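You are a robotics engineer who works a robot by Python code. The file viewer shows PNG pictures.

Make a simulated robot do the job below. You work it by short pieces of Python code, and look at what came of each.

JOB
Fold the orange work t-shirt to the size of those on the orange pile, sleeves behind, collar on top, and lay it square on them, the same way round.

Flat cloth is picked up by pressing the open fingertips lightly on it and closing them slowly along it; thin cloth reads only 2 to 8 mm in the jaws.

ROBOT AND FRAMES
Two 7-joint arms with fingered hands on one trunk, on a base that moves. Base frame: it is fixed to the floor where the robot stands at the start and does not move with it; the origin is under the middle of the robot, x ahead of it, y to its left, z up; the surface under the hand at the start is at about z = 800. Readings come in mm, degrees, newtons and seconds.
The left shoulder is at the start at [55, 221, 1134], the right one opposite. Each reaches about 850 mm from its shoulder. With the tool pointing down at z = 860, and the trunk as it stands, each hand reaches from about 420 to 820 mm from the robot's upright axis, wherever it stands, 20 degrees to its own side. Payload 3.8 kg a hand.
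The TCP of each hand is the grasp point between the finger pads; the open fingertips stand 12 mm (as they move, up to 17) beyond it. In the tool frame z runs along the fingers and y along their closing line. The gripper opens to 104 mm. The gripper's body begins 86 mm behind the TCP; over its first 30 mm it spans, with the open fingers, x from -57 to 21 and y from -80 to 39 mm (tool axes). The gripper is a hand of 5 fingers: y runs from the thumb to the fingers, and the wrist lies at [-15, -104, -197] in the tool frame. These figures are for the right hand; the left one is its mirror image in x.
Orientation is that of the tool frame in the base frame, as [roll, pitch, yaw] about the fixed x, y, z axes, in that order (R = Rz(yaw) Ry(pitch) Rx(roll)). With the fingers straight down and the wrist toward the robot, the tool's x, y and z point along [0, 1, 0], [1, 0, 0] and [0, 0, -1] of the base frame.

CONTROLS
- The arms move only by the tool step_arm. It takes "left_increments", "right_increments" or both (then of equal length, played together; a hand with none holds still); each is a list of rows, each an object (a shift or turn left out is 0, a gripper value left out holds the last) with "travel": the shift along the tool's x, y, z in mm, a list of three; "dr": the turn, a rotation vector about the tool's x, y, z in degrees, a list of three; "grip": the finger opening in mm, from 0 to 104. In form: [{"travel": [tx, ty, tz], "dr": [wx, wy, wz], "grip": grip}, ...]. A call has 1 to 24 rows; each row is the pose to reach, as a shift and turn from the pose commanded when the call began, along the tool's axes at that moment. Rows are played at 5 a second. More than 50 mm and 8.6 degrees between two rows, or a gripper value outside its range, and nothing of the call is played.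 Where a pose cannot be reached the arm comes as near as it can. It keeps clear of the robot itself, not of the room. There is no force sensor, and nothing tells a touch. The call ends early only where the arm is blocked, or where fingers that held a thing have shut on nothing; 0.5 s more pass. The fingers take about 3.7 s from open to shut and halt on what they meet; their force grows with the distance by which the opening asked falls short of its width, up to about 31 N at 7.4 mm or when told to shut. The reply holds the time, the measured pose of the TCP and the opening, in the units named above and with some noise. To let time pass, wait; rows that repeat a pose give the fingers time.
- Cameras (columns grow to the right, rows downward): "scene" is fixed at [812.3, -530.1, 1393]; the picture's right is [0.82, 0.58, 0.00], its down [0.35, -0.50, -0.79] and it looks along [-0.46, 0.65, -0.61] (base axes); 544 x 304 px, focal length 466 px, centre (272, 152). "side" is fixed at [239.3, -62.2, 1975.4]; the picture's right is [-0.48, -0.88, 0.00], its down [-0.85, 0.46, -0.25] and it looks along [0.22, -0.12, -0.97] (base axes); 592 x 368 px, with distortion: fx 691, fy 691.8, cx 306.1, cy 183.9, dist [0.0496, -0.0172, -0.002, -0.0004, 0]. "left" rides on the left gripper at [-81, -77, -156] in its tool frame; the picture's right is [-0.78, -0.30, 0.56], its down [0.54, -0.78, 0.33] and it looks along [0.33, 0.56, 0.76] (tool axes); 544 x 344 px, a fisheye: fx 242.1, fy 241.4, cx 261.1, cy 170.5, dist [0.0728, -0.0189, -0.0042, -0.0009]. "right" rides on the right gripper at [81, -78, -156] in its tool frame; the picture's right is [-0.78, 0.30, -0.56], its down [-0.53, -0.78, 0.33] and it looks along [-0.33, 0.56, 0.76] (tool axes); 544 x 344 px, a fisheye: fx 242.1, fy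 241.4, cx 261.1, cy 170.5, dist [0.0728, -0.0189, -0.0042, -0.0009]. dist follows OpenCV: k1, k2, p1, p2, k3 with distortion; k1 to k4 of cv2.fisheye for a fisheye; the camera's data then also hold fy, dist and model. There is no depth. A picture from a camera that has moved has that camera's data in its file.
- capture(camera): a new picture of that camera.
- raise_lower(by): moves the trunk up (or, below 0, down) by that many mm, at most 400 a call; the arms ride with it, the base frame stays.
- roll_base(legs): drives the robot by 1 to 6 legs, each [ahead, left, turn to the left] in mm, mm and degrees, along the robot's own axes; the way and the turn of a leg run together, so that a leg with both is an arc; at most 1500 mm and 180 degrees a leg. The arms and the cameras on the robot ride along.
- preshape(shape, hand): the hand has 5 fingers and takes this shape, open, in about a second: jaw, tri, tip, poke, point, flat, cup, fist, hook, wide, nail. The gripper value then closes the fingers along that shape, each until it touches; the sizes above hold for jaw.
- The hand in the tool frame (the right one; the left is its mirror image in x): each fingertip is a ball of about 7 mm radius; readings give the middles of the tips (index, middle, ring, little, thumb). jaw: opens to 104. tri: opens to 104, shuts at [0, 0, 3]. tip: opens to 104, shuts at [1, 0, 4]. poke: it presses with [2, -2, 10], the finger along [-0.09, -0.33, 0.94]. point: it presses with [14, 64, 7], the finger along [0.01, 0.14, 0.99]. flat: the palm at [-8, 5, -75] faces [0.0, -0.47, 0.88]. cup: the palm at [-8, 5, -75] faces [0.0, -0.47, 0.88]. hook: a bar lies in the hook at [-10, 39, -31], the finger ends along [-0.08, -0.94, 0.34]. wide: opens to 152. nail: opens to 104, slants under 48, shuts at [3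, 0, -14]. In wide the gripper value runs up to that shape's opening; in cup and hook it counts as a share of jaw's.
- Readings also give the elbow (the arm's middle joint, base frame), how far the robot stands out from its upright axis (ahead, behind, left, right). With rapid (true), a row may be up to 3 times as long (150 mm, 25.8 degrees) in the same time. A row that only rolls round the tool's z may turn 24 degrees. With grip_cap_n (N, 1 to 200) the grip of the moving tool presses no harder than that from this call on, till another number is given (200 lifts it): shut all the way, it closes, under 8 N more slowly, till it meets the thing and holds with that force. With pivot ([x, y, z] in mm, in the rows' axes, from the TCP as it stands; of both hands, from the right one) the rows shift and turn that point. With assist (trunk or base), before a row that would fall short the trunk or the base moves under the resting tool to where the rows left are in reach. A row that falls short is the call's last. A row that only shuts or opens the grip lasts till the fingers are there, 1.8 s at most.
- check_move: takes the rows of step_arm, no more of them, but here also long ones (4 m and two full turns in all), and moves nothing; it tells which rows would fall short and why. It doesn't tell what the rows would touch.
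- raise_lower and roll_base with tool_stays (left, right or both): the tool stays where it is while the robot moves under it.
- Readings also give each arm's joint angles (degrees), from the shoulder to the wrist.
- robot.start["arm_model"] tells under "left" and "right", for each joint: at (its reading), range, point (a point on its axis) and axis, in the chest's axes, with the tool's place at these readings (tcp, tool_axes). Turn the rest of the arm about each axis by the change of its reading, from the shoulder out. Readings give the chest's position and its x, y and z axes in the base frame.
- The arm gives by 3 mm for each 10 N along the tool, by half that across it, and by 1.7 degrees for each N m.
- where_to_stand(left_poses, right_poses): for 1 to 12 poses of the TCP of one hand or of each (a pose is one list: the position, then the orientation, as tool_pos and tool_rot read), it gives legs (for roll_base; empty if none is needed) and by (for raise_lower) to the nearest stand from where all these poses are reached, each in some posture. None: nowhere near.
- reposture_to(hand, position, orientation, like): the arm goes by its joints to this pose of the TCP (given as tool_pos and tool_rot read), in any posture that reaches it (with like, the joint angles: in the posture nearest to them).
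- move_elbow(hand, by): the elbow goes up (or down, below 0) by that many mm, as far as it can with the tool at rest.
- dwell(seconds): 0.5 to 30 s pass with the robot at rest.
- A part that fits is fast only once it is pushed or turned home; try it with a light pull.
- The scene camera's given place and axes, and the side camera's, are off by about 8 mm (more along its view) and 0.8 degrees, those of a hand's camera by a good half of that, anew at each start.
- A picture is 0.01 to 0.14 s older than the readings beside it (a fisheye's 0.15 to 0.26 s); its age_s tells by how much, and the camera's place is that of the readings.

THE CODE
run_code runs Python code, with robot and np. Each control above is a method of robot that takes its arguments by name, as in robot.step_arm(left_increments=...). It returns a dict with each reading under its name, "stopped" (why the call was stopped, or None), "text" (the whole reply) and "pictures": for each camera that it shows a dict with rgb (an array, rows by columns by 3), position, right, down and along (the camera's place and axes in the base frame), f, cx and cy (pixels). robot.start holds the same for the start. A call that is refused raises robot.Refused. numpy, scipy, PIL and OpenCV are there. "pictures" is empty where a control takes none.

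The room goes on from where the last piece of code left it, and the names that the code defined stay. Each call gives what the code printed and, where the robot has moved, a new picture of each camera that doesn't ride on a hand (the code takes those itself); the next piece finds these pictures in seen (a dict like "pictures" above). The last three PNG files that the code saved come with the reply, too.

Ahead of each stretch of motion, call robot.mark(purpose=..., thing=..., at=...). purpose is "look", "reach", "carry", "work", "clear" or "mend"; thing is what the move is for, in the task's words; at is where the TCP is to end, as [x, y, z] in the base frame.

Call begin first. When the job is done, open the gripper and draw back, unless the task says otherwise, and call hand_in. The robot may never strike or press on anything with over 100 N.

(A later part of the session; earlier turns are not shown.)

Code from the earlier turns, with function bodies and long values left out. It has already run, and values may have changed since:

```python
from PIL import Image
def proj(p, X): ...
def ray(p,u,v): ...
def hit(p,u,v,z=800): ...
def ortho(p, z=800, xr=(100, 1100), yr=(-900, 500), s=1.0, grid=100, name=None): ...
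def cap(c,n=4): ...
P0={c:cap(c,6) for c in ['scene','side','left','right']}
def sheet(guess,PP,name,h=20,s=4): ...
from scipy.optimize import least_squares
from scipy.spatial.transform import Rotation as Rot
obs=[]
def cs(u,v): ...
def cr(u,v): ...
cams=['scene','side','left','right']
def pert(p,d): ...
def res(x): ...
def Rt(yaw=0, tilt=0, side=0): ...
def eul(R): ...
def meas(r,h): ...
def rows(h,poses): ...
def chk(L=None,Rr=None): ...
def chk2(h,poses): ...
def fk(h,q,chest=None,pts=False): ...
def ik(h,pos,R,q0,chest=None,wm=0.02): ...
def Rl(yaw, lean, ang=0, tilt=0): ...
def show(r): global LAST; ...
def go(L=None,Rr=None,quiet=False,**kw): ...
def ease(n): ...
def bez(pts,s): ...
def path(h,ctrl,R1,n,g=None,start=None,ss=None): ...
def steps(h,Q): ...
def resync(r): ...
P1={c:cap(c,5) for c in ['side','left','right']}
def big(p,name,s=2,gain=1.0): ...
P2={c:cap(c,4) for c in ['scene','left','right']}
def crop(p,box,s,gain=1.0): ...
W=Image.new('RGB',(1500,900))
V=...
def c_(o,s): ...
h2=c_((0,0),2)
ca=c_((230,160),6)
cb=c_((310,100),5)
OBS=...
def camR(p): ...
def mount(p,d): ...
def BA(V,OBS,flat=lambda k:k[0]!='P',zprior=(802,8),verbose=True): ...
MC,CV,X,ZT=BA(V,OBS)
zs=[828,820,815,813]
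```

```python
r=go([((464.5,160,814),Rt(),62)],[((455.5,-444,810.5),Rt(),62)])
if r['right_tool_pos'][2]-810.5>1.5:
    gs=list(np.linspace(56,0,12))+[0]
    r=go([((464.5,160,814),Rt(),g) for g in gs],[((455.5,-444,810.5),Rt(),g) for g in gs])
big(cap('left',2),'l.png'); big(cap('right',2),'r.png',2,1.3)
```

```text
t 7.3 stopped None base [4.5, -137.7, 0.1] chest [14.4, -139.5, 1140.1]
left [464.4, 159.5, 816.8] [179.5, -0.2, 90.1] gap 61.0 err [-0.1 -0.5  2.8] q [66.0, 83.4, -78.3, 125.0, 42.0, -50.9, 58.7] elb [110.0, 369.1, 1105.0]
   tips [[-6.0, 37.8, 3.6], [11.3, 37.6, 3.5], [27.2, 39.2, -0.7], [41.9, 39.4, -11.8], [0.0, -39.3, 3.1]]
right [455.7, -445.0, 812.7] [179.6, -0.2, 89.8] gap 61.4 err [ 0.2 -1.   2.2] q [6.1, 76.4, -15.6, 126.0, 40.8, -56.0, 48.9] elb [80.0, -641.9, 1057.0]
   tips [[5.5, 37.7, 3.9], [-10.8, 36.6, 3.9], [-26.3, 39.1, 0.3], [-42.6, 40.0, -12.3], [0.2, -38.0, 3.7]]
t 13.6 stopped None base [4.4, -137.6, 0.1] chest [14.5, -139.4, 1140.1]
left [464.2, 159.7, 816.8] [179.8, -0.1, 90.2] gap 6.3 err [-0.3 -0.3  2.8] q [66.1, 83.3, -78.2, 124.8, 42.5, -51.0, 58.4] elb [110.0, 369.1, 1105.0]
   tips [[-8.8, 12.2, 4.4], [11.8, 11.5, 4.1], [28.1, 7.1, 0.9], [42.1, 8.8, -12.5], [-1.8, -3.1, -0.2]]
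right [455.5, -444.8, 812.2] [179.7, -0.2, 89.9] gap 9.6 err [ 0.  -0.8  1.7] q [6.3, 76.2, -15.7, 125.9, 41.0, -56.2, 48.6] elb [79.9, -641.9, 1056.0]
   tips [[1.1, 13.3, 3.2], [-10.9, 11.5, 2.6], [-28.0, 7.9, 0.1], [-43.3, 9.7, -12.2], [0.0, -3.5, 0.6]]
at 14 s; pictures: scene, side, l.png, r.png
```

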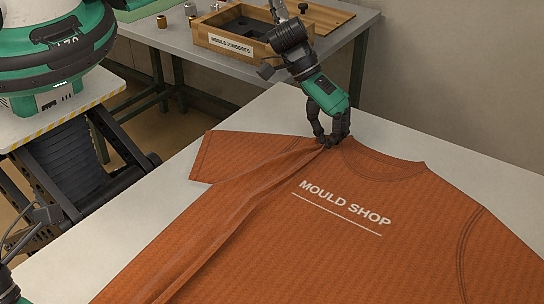

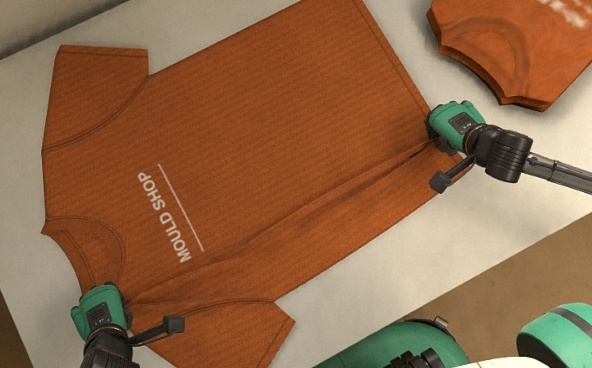

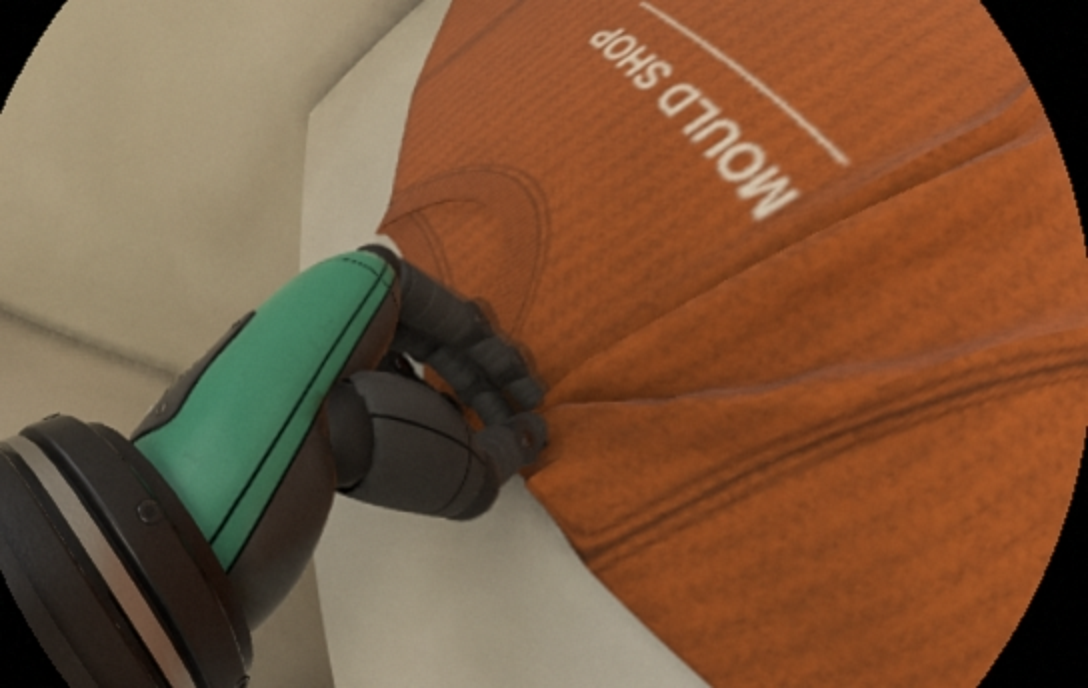

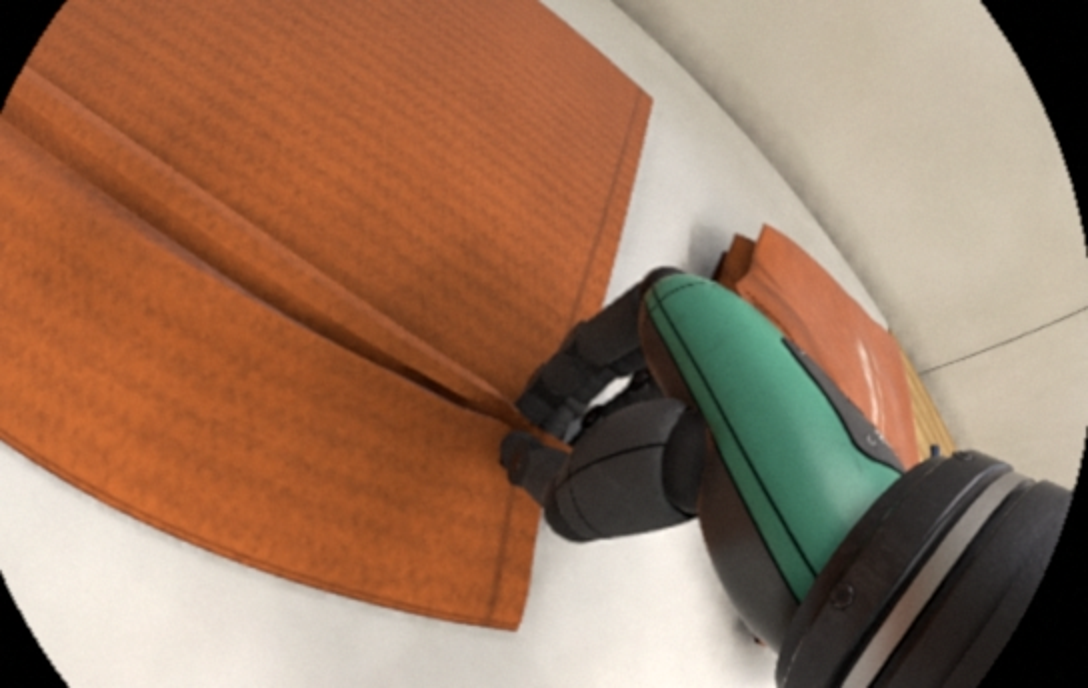

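```python
robot.mark(purpose='work',thing='orange work t-shirt, fold near side behind',at=[644,163,1095])
L=path('left',[(470,162,960),(560,163,1070),(644,163,1095)],Rt(),15,0)
Rr=path('right',[(461,-446,957),(551,-447,1067),(635,-447,1092)],Rt(),15,0)
print(steps('left',L),steps('right',Rr))
r=go(L,Rr)
big(cap('left',2),'l.png'); big(cap('right',2),'r.png',2,1.3); big(cap('scene',2),'s.png')
```

```text
(np.float64(32.240182200269146), np.float64(0.0)) (np.float64(32.28237254616019), np.float64(0.0))
t 17.3 stopped None base [4.4, -137.7, 0.1] chest [15.7, -139.5, 1139.7]
left [643.4, 162.0, 1095.3] [-179.9, -0.1, 90.0] gap 3.0 err [-0.6 -1.   0.3] q [100.7, 49.8, -65.2, 78.3, 69.1, -82.5, 24.9] elb [263.0, 288.0, 1152.9]
   tips [[-6.3, 12.2, 5.2], [11.5, 9.5, 3.8], [28.4, 3.3, 0.0], [42.5, 5.3, -12.5], [-1.8, -3.1, -0.2]]
right [635.3, -447.9, 1092.1] [-179.9, 0.0, 89.8] gap 9.2 err [ 0.3 -0.9  0.1] q [81.0, 40.7, -32.1, 80.9, 49.4, -95.9, 17.4] elb [283.2, -538.1, 1086.0]
   tips [[1.1, 13.3, 3.2], [-10.9, 11.5, 2.6], [-28.0, 7.9, 0.1], [-42.4, 8.8, -12.1], [0.0, -3.5, 0.6]]
at 19 s; pictures: scene, side, l.png, r.png, s.png
```

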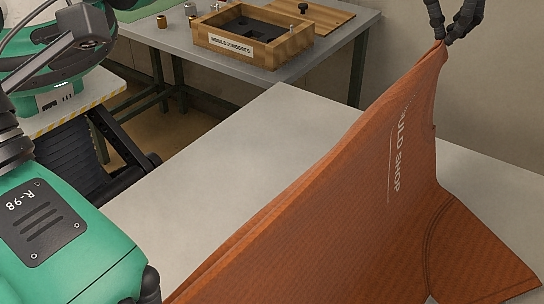

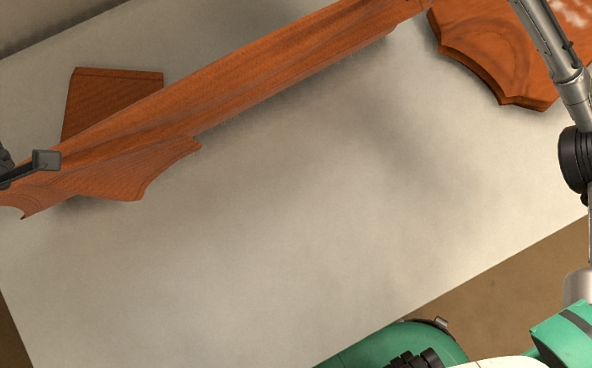

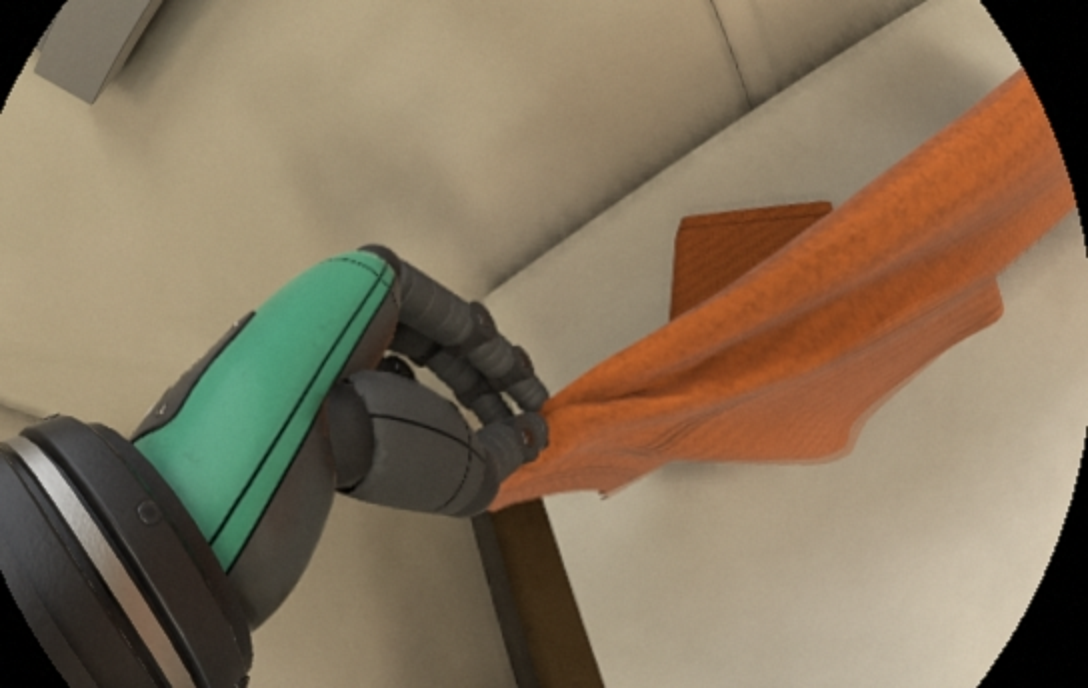

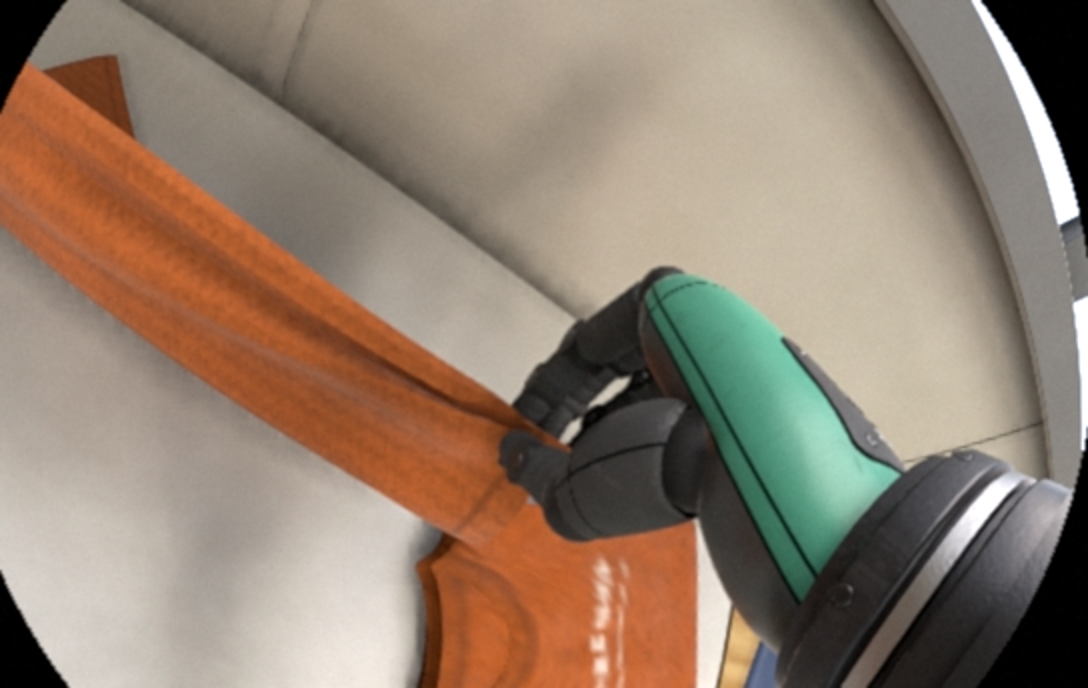

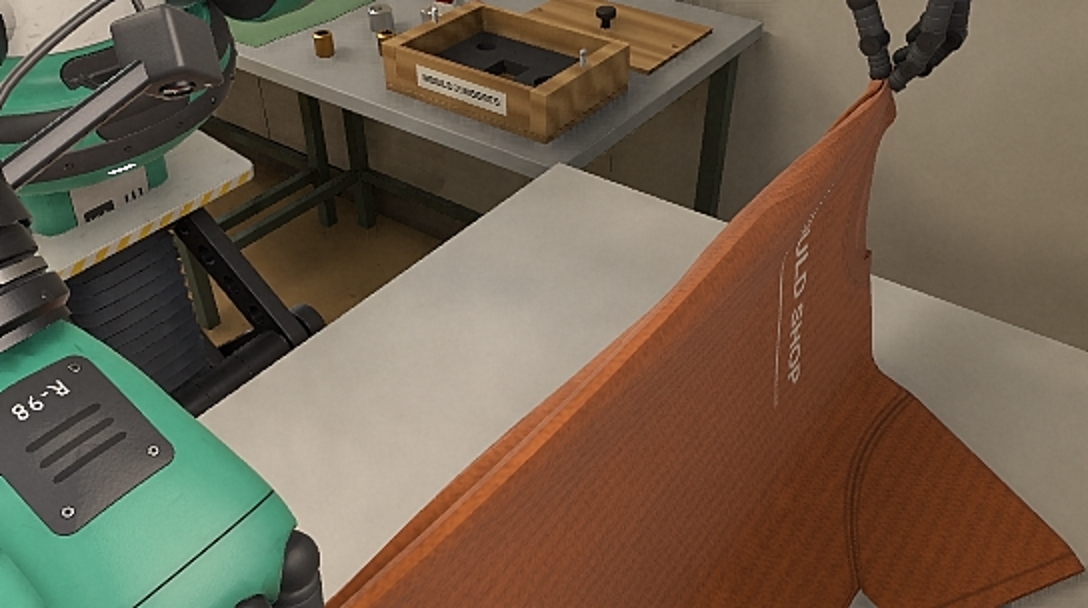

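```python
P3={c:cap(c,4) for c in ['side','left','right','scene']}
def cal(p,c): return mount(p,MC[c])
def tri(*a):
    A=np.zeros((3,3)); b=np.zeros(3)
    for p,uv in a:
        d=ray(p,*uv); M=np.eye(3)-np.outer(d,d); A+=M; b+=M@p['position']
    Xp=np.linalg.solve(A,b); return Xp.round(1),[np.round(proj(p,Xp)-uv,1) for p,uv in a]
S_=cal(P3['side'],'side'); L_=cal(P3['left'],'left'); R_=cal(P3['right'],'right')
print('tip',tri((S_,(141,201)),(L_,h2(848,455))))
print('low corner',tri((S_,(201,148)),(L_,h2(1003,315))))
print('far sleeve',hit(S_,75,67,806),hit(S_,163,72,806))
crop(P3['side'],(0,40,260,240),4).save('a.png')
ortho(R_,z=845,xr=(450,950),yr=(-1100,-450),s=1.5,grid=50,name='b.png')
```

```text
tip (array([596.1,  47.2, 867.5]), [array([ 0.3, -0.6]), array([-0.2,  0.7])])
low corner (array([605.7, -78.6, 934.8]), [array([-0. , -0.5]), array([0.1, 0.6])])
far sleeve [898.11223934  48.32655756 806.        ] [812.49929535 -86.35928642 806.        ]
at 19 s; pictures: a.png, b.png
```

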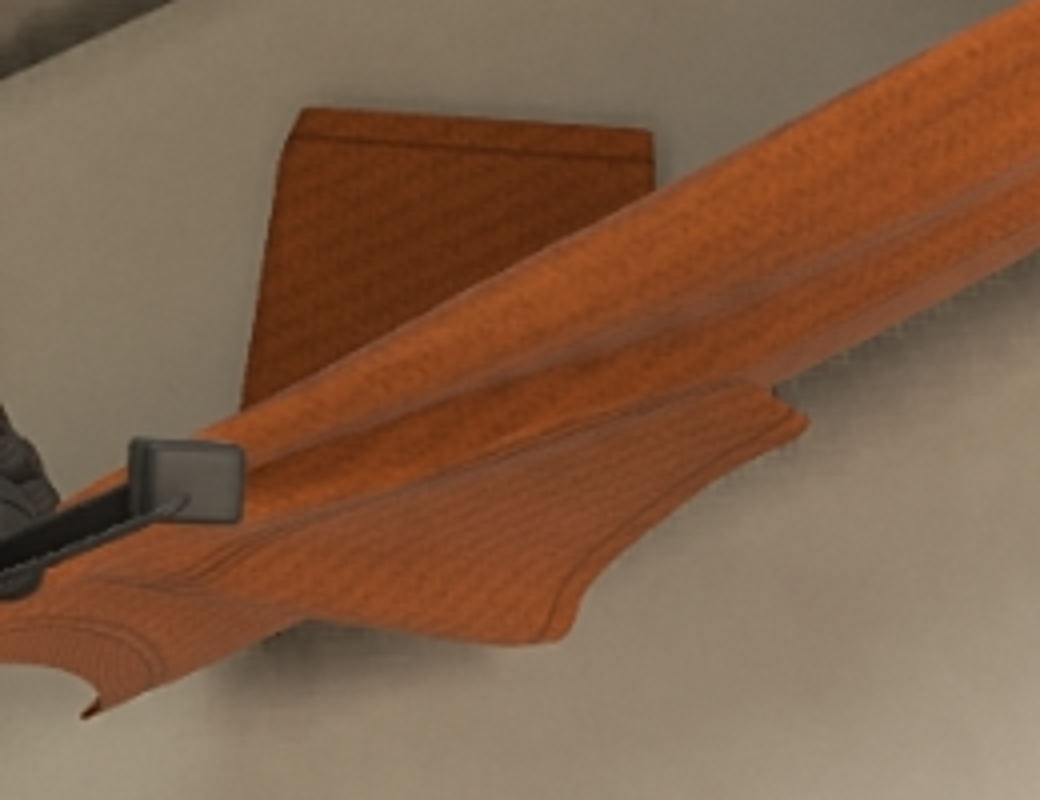

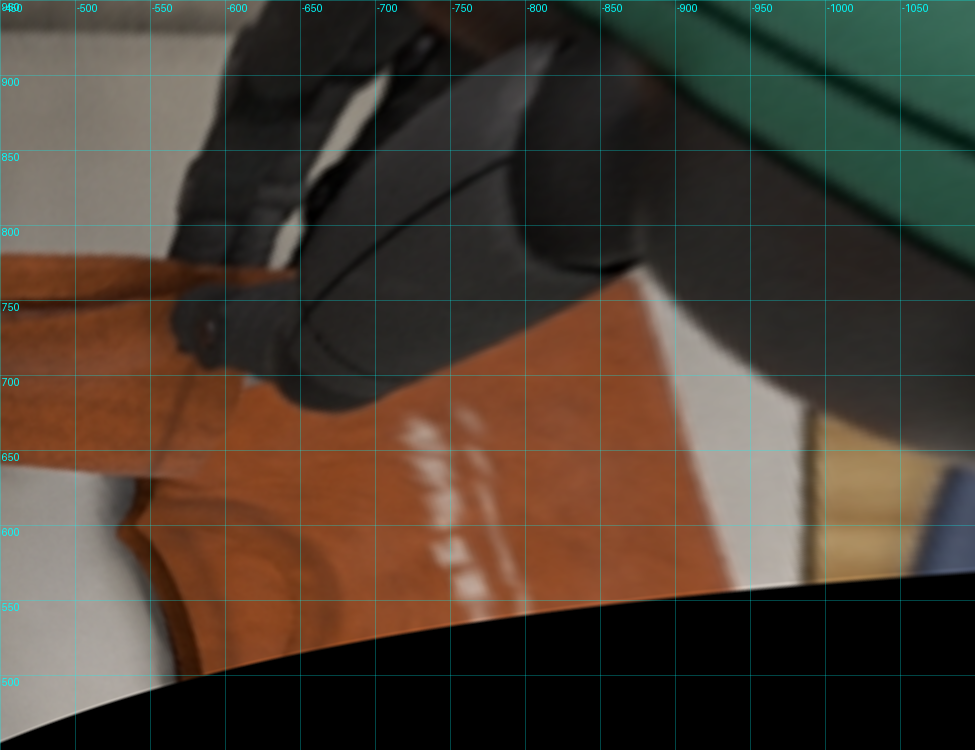

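```python
from scipy.interpolate import PchipInterpolator
def spline(way,n,ss=None):
    way=np.array(way,float); d=np.r_[0,np.cumsum(np.linalg.norm(np.diff(way[:,:3],axis=0),axis=1))]
    f=PchipInterpolator(d,way); return f((ease(n) if ss is None else ss)*d[-1])
for xe in (340,310):
    W=spline([(644,0,1095),(636,0,1045),(590,0,1012),(520,0,965),(470,0,915),(400,0,868),(xe,0,832)],20)
    L=[((w[0],163,w[2]),Rt(),0) for w in W]; Rr=[((w[0]-9,-447,w[2]-3),Rt(),0) for w in W]
    print(steps('left',L)); chk(L,Rr)
```

```text
(np.float64(28.701359202409673), np.float64(0.0))
left hand would fall short: row 17, 18, 19, 20 (row 17: joint 4 at its end (1 is at the shoulder); short by 4.0 mm and 0.0 degrees; the last pose is in reach with the trunk moved by 50.0 mm; with assist the robot looks for a place from which the rows are in reach)
right hand would fall short: row 17, 18, 19, 20 (row 17: joint 4 at its end (1 is at the shoulder); short by 10.0 mm and 0.0 degrees; the last pose is in reach with the trunk moved by 50.0 mm; with assist the robot looks for a place from which the rows are in reach)
left fingertips at the last pose, as now bent (base frame): [[352.0, 157.0, 828.0], [350.0, 174.0, 829.0], [343.0, 191.0, 833.0], [345.0, 205.0, 845.0], [337.0, 161.0, 832.0]]
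right fingertips at the last pose, as now bent (base frame): [[344.0, -446.0, 826.0], [343.0, -458.0, 826.0], [339.0, -475.0, 829.0], [340.0, -490.0, 841.0], [328.0, -447.0, 829.0]]
(np.float64(30.48729762620407), np.float64(0.0))
left hand would fall short: row 16, 17, 18, 19, 20 (row 16: joint 4 at its end (1 is at the shoulder); short by 12.0 mm and 0.0 degrees; the last pose is in reach with the trunk moved by 100.0 mm; with assist the robot looks for a place from which the rows are in reach)
right hand would fall short: row 16, 17, 18, 19, 20 (row 16: joint 4 at its end (1 is at the shoulder); short by 19.0 mm and 0.0 degrees; the last pose is in reach with the trunk moved by 100.0 mm; with assist the robot looks for a place from which the rows are in reach)
left fingertips at the last pose, as now bent (base frame): [[322.0, 157.0, 827.0], [320.0, 174.0, 828.0], [313.0, 191.0, 833.0], [315.0, 205.0, 845.0], [307.0, 161.0, 832.0]]
right fingertips at the last pose, as now bent (base frame): [[314.0, -446.0, 826.0], [313.0, -458.0, 826.0], [309.0, -475.0, 829.0], [310.0, -490.0, 841.0], [298.0, -447.0, 829.0]]
at 19 s; pictures: scene, side
```

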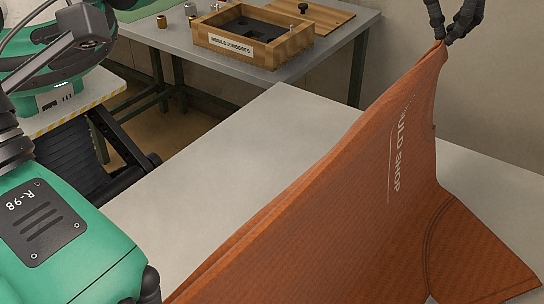

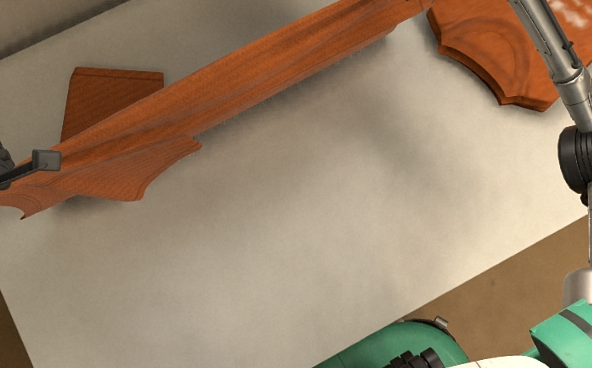

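```python
W=spline([(644,0,1095),(678,0,1076),(690,0,1045),(670,0,1020),(625,0,1002),(575,0,972)],12)
L=[((w[0],163,w[2]),Rt(),0) for w in W]; Rr=[((w[0]-9,-447,w[2]-3),Rt(),0) for w in W]
robot.mark(purpose='work',thing='orange work t-shirt, fold near side behind',at=[390,163,830])
r=go(L,Rr)
P4={c:cap(c,2) for c in ['side','left','right','scene']}
big(P4['left'],'l.png'); big(P4['right'],'r.png',2,1.3); big(P4['side'],'s.png')
```

```text
t 22.0 stopped None base [4.4, -137.7, 0.1] chest [15.4, -139.5, 1140.1]
left [575.0, 162.8, 973.6] [179.9, -0.2, 90.1] gap 3.0 err [ 0.  -0.2  1.6] q [84.7, 67.3, -67.2, 104.4, 65.0, -70.6, 37.5] elb [190.0, 340.9, 1112.0]
   tips [[-6.3, 12.2, 5.2], [11.5, 9.5, 3.8], [28.4, 3.3, 0.0], [42.5, 5.3, -12.5], [-1.8, -3.1, -0.2]]
right [566.5, -447.5, 969.2] [179.9, -0.1, 89.8] gap 9.2 err [ 0.5 -0.5  0.2] q [52.9, 56.4, -26.7, 106.3, 52.7, -84.3, 28.7] elb [194.0, -596.1, 1028.1]
   tips [[1.1, 13.3, 3.2], [-10.9, 11.5, 2.6], [-28.0, 7.9, 0.1], [-42.4, 8.8, -12.1], [0.0, -3.5, 0.6]]
at 23 s; pictures: scene, side, l.png, r.png, s.png
```

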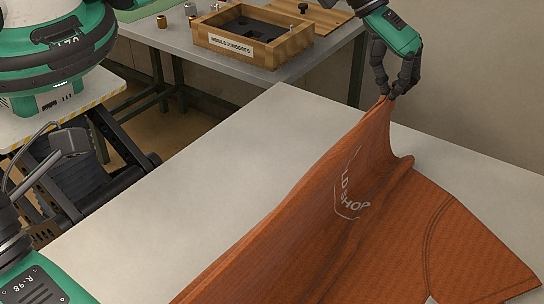

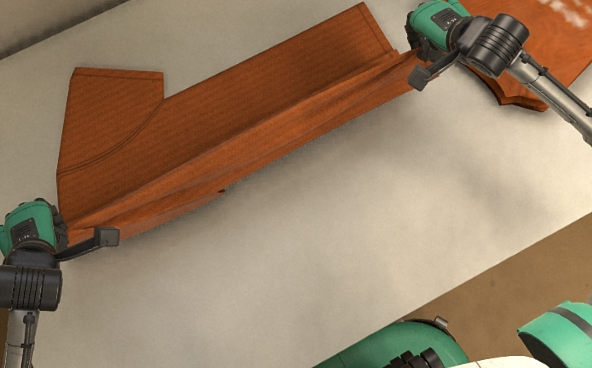

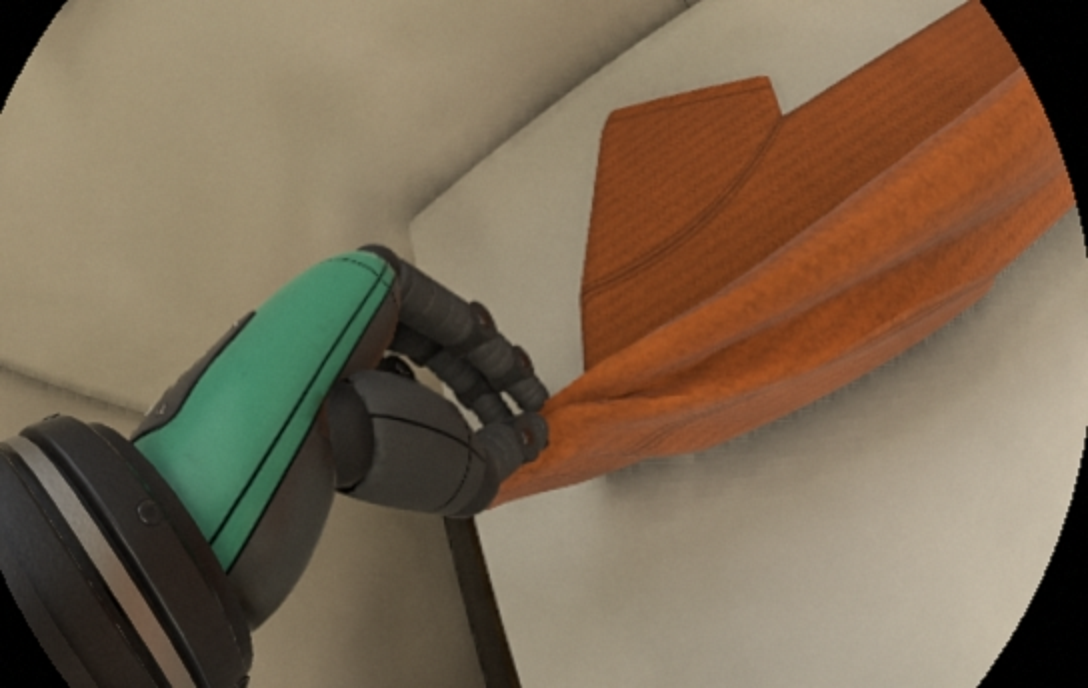

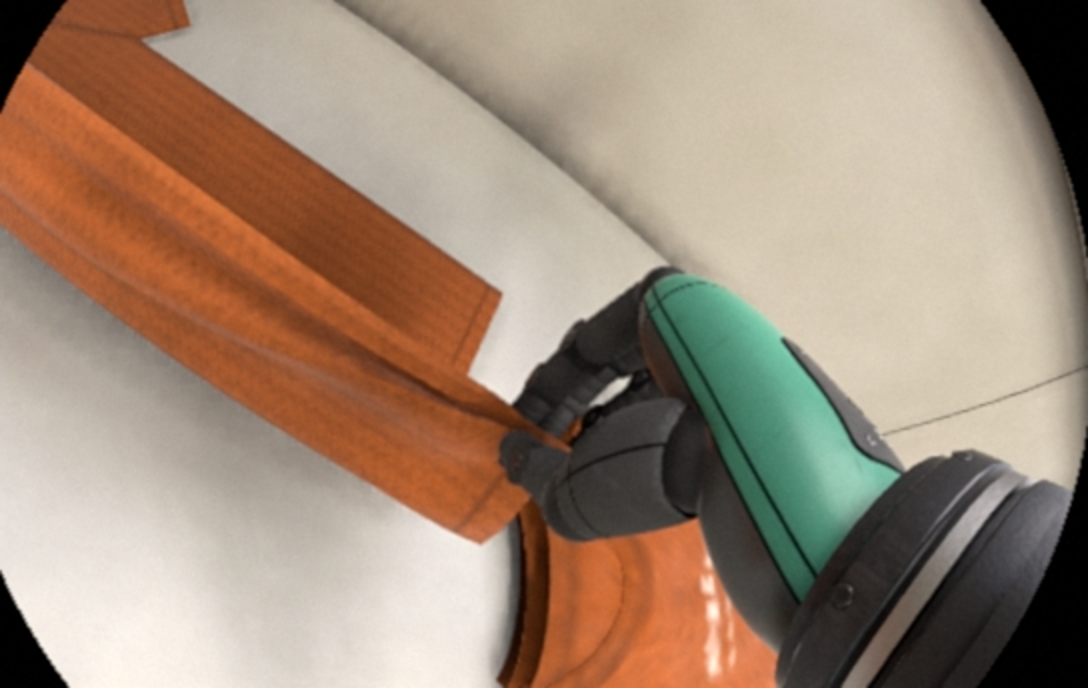

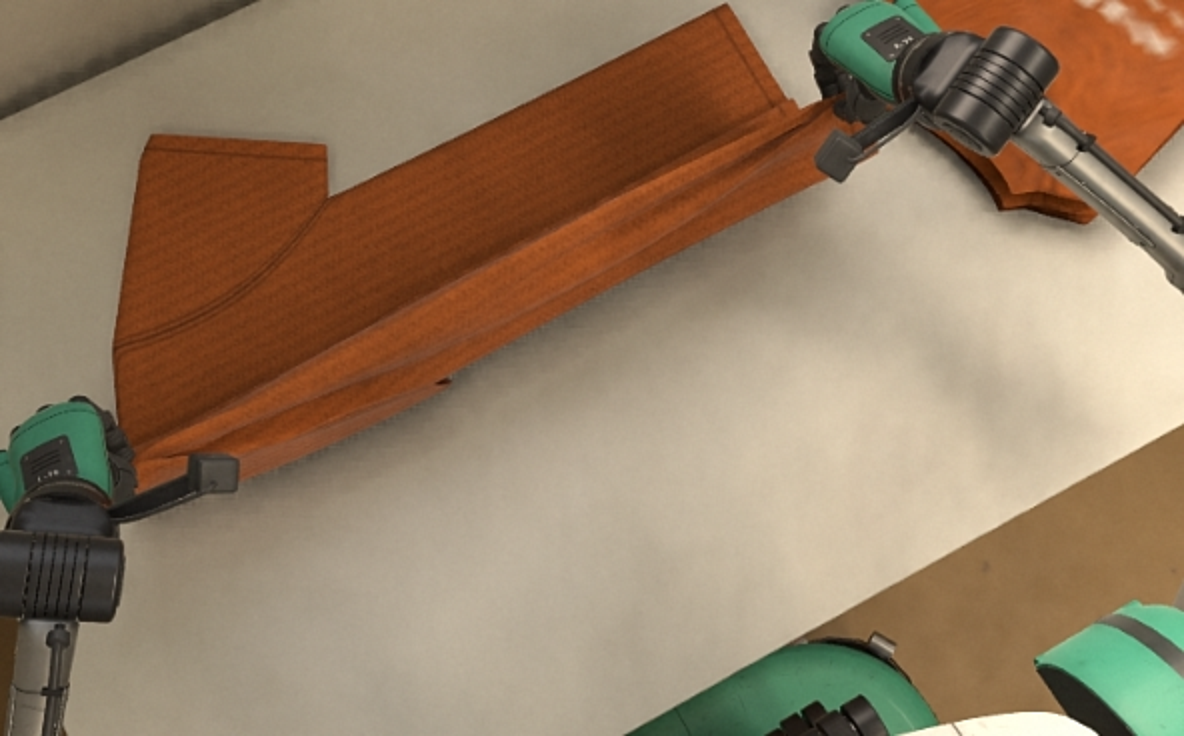

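```python
W=spline([(575,0,972,0),(545,0,930,0),(495,0,888,-4),(440,0,855,-9),(380,0,832,-13)],12)
L=[((w[0],163,w[2]),Rt(0,w[3]),0) for w in W]; Rr=[((w[0]-9,-447,w[2]-3),Rt(0,w[3]),0) for w in W]
c=chk(L,Rr)
if 'every row' in c['text']:
    r=go(L,Rr)
    P4={c:cap(c,2) for c in ['side','left','right','scene']}
    big(P4['left'],'l.png'); big(P4['right'],'r.png',2,1.3); ortho(cal(P4['side'],'side'),z=808,xr=(200,1000),yr=(-700,350),s=1.3,name='o.png')
```

```text
every row is in reach
left fingertips at the last pose, as now bent (base frame): [[390.0, 157.0, 825.0], [388.0, 174.0, 826.0], [383.0, 191.0, 832.0], [387.0, 205.0, 843.0], [377.0, 161.0, 833.0]]
right fingertips at the last pose, as now bent (base frame): [[383.0, -446.0, 823.0], [382.0, -458.0, 824.0], [379.0, -475.0, 827.0], [383.0, -490.0, 839.0], [368.0, -447.0, 830.0]]
t 25.4 stopped None base [4.4, -137.7, 0.1] chest [15.2, -139.5, 1140.1]
left [379.3, 162.4, 833.6] [-167.4, -0.1, 90.2] gap 2.6 err [-0.7 -0.6  1.6] q [65.6, 92.7, -74.7, 134.8, 58.8, -59.8, 51.2] elb [71.0, 374.9, 1133.0]
   tips [[-6.2, 11.5, 4.0], [11.5, 9.5, 3.8], [28.4, 3.3, 0.0], [42.5, 5.3, -12.5], [-2.2, -2.7, 1.0]]
right [371.5, -447.8, 829.5] [-167.0, 0.1, 89.7] gap 9.2 err [ 0.5 -0.8  0.5] q [12.2, 101.6, -25.7, 135.3, 60.6, -50.6, 55.9] elb [79.1, -649.1, 1181.9]
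   tips [[1.1, 13.3, 3.2], [-10.9, 11.5, 2.6], [-28.0, 7.9, 0.1], [-42.4, 8.8, -12.1], [0.0, -3.5, 0.6]]
at 25 s; pictures: scene, side, l.png, r.png, o.png
```

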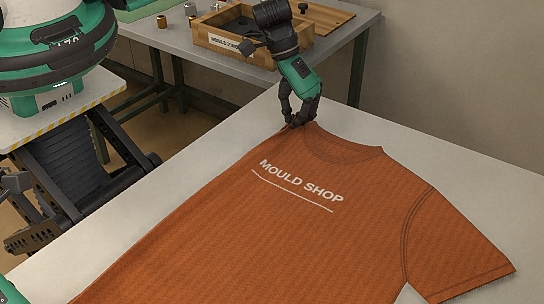

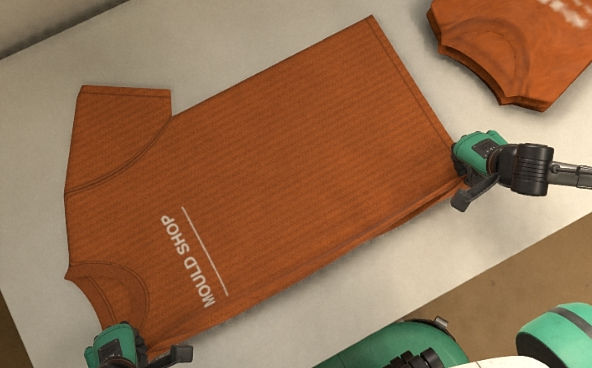

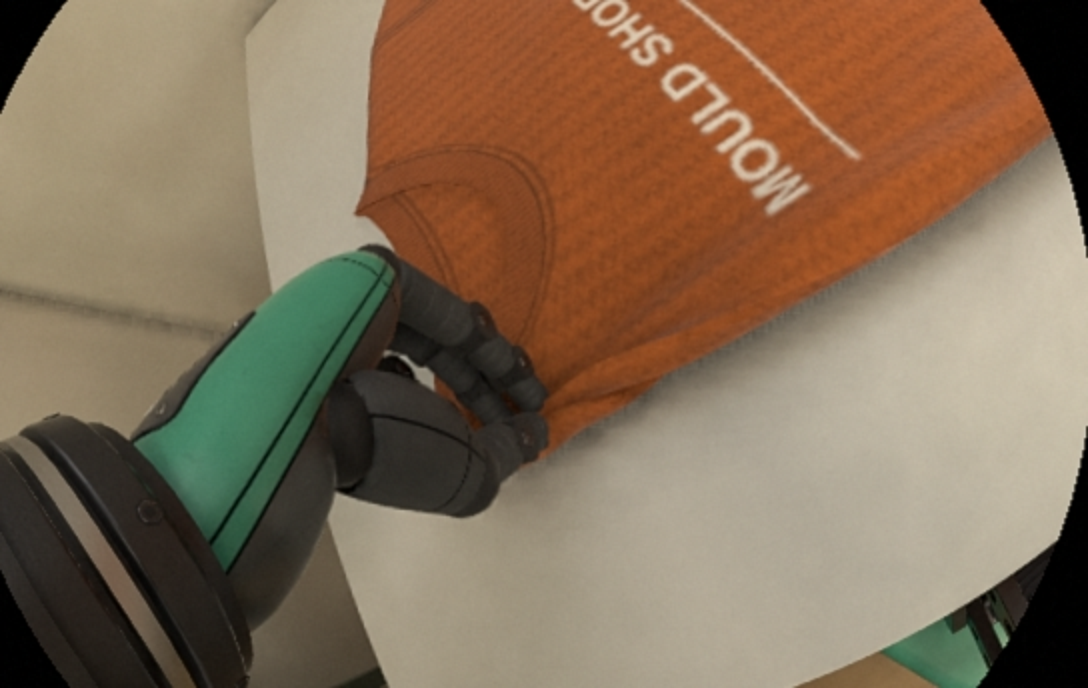

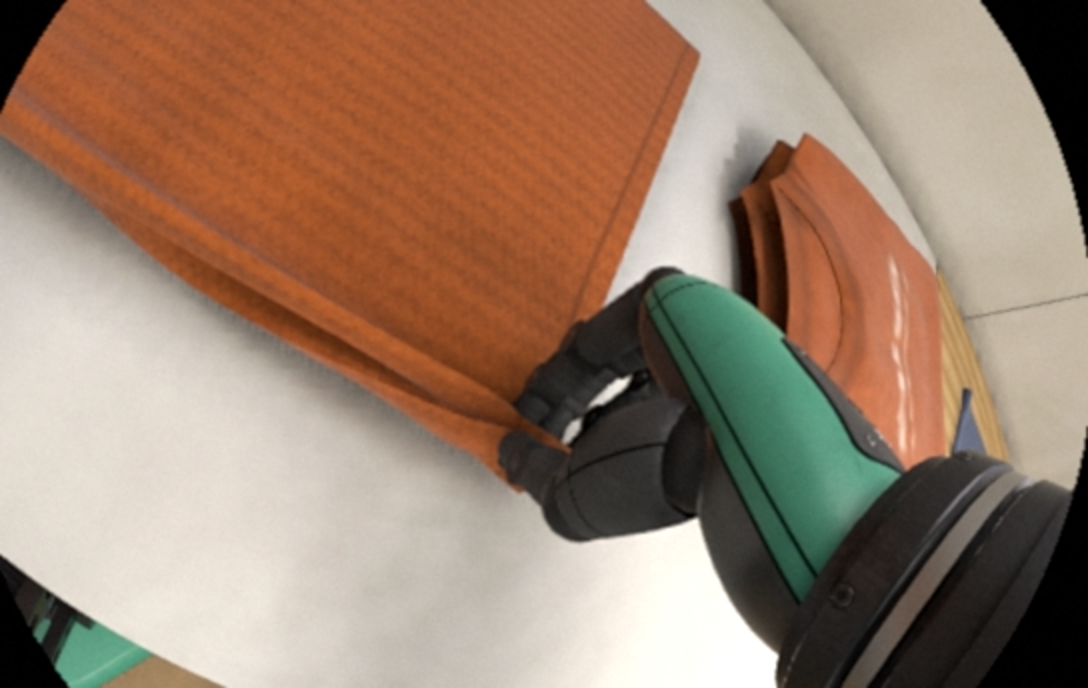

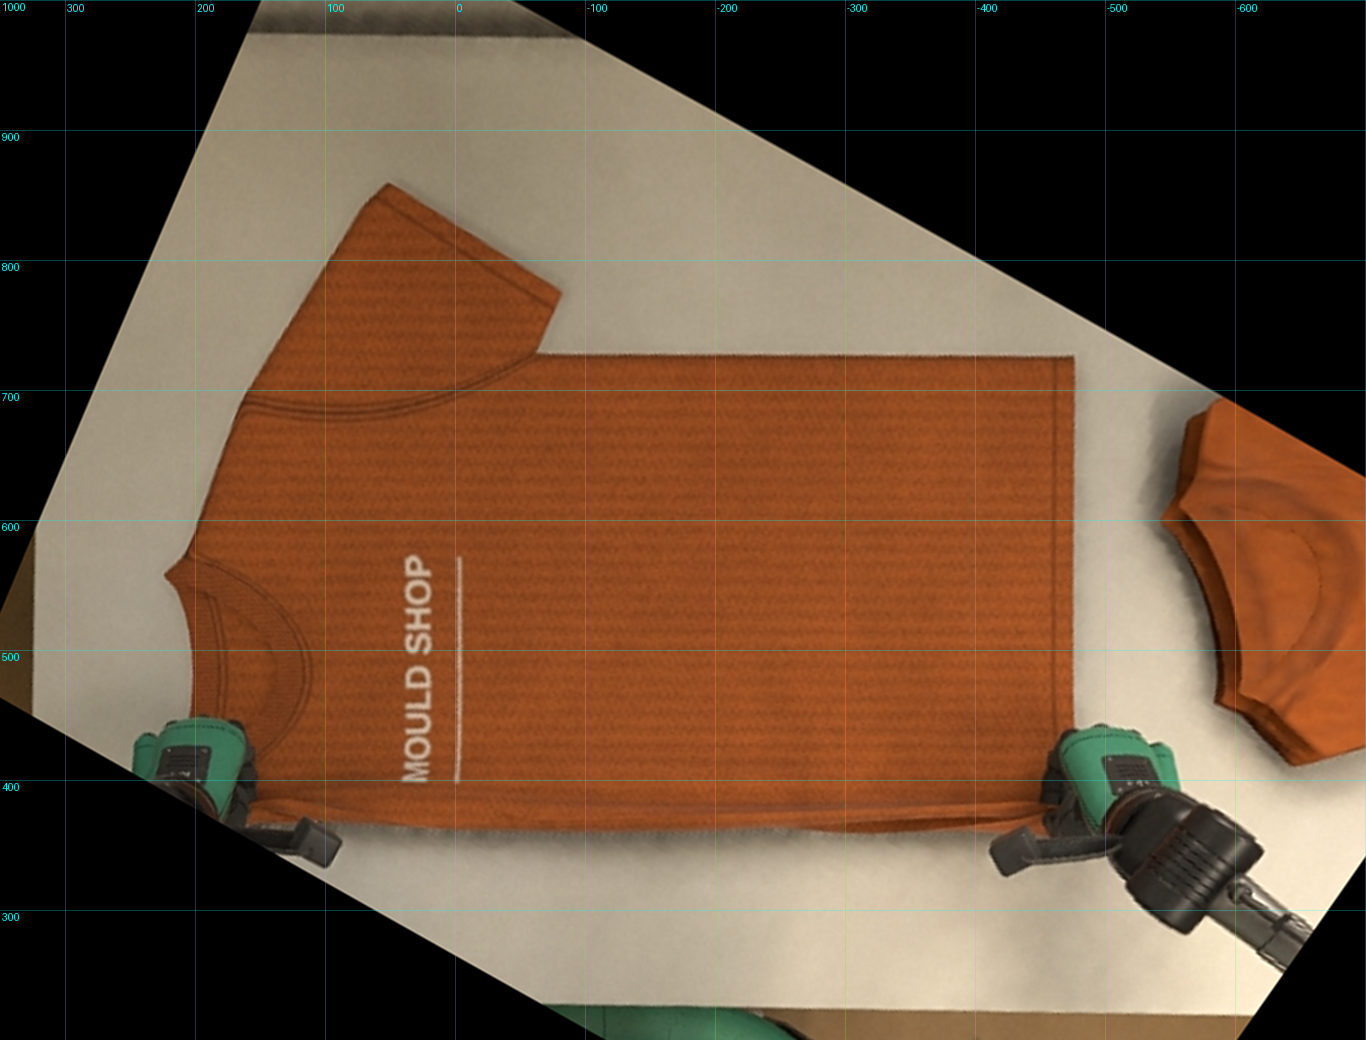

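```python
robot.mark(purpose='clear',thing='orange work t-shirt, near fold',at=[375,163,880])
rel=[(378,832,12),(375,833,20),(372,834,27),(370,837,33),(368,843,39),(368,856,44),(372,878,50)]
L=[((x,163,z),Rt(0,-13),g) for x,z,g in rel]; Rr=[((x-9,-447,z-3),Rt(0,-13),g) for x,z,g in rel]
r=go(L,Rr)
big(cap('left',2),'l.png'); big(cap('right',2),'r.png',2,1.3)
P5={c:cap(c,4) for c in ['side','scene']}
ortho(cal(P5['side'],'side'),z=808,xr=(200,1000),yr=(-700,350),s=1.3,name='o.png')
```

```text
t 28.1 stopped None base [4.4, -137.7, 0.1] chest [15.3, -139.4, 1140.1]
left [371.8, 162.6, 877.8] [-167.0, 0.1, 90.1] gap 47.4 err [-0.2 -0.4 -0.2] q [68.9, 96.2, -69.4, 137.8, 67.5, -64.4, 48.0] elb [56.1, 375.1, 1144.8]
   tips [[-6.2, 31.6, 3.8], [10.5, 32.4, 3.9], [28.1, 33.3, 0.5], [42.8, 33.8, -12.2], [-0.7, -33.2, 2.9]]
right [363.0, -447.4, 875.3] [-166.9, 0.1, 89.8] gap 50.0 err [ 0.  -0.4  0.3] q [18.8, 111.4, -26.0, 139.1, 71.8, -48.2, 54.0] elb [65.1, -637.1, 1232.0]
   tips [[6.3, 32.3, 4.3], [-11.3, 32.2, 3.7], [-28.2, 33.1, 0.4], [-43.1, 34.8, -12.0], [-0.2, -32.8, 2.4]]
at 28 s; pictures: scene, side, l.png, r.png, o.png
```

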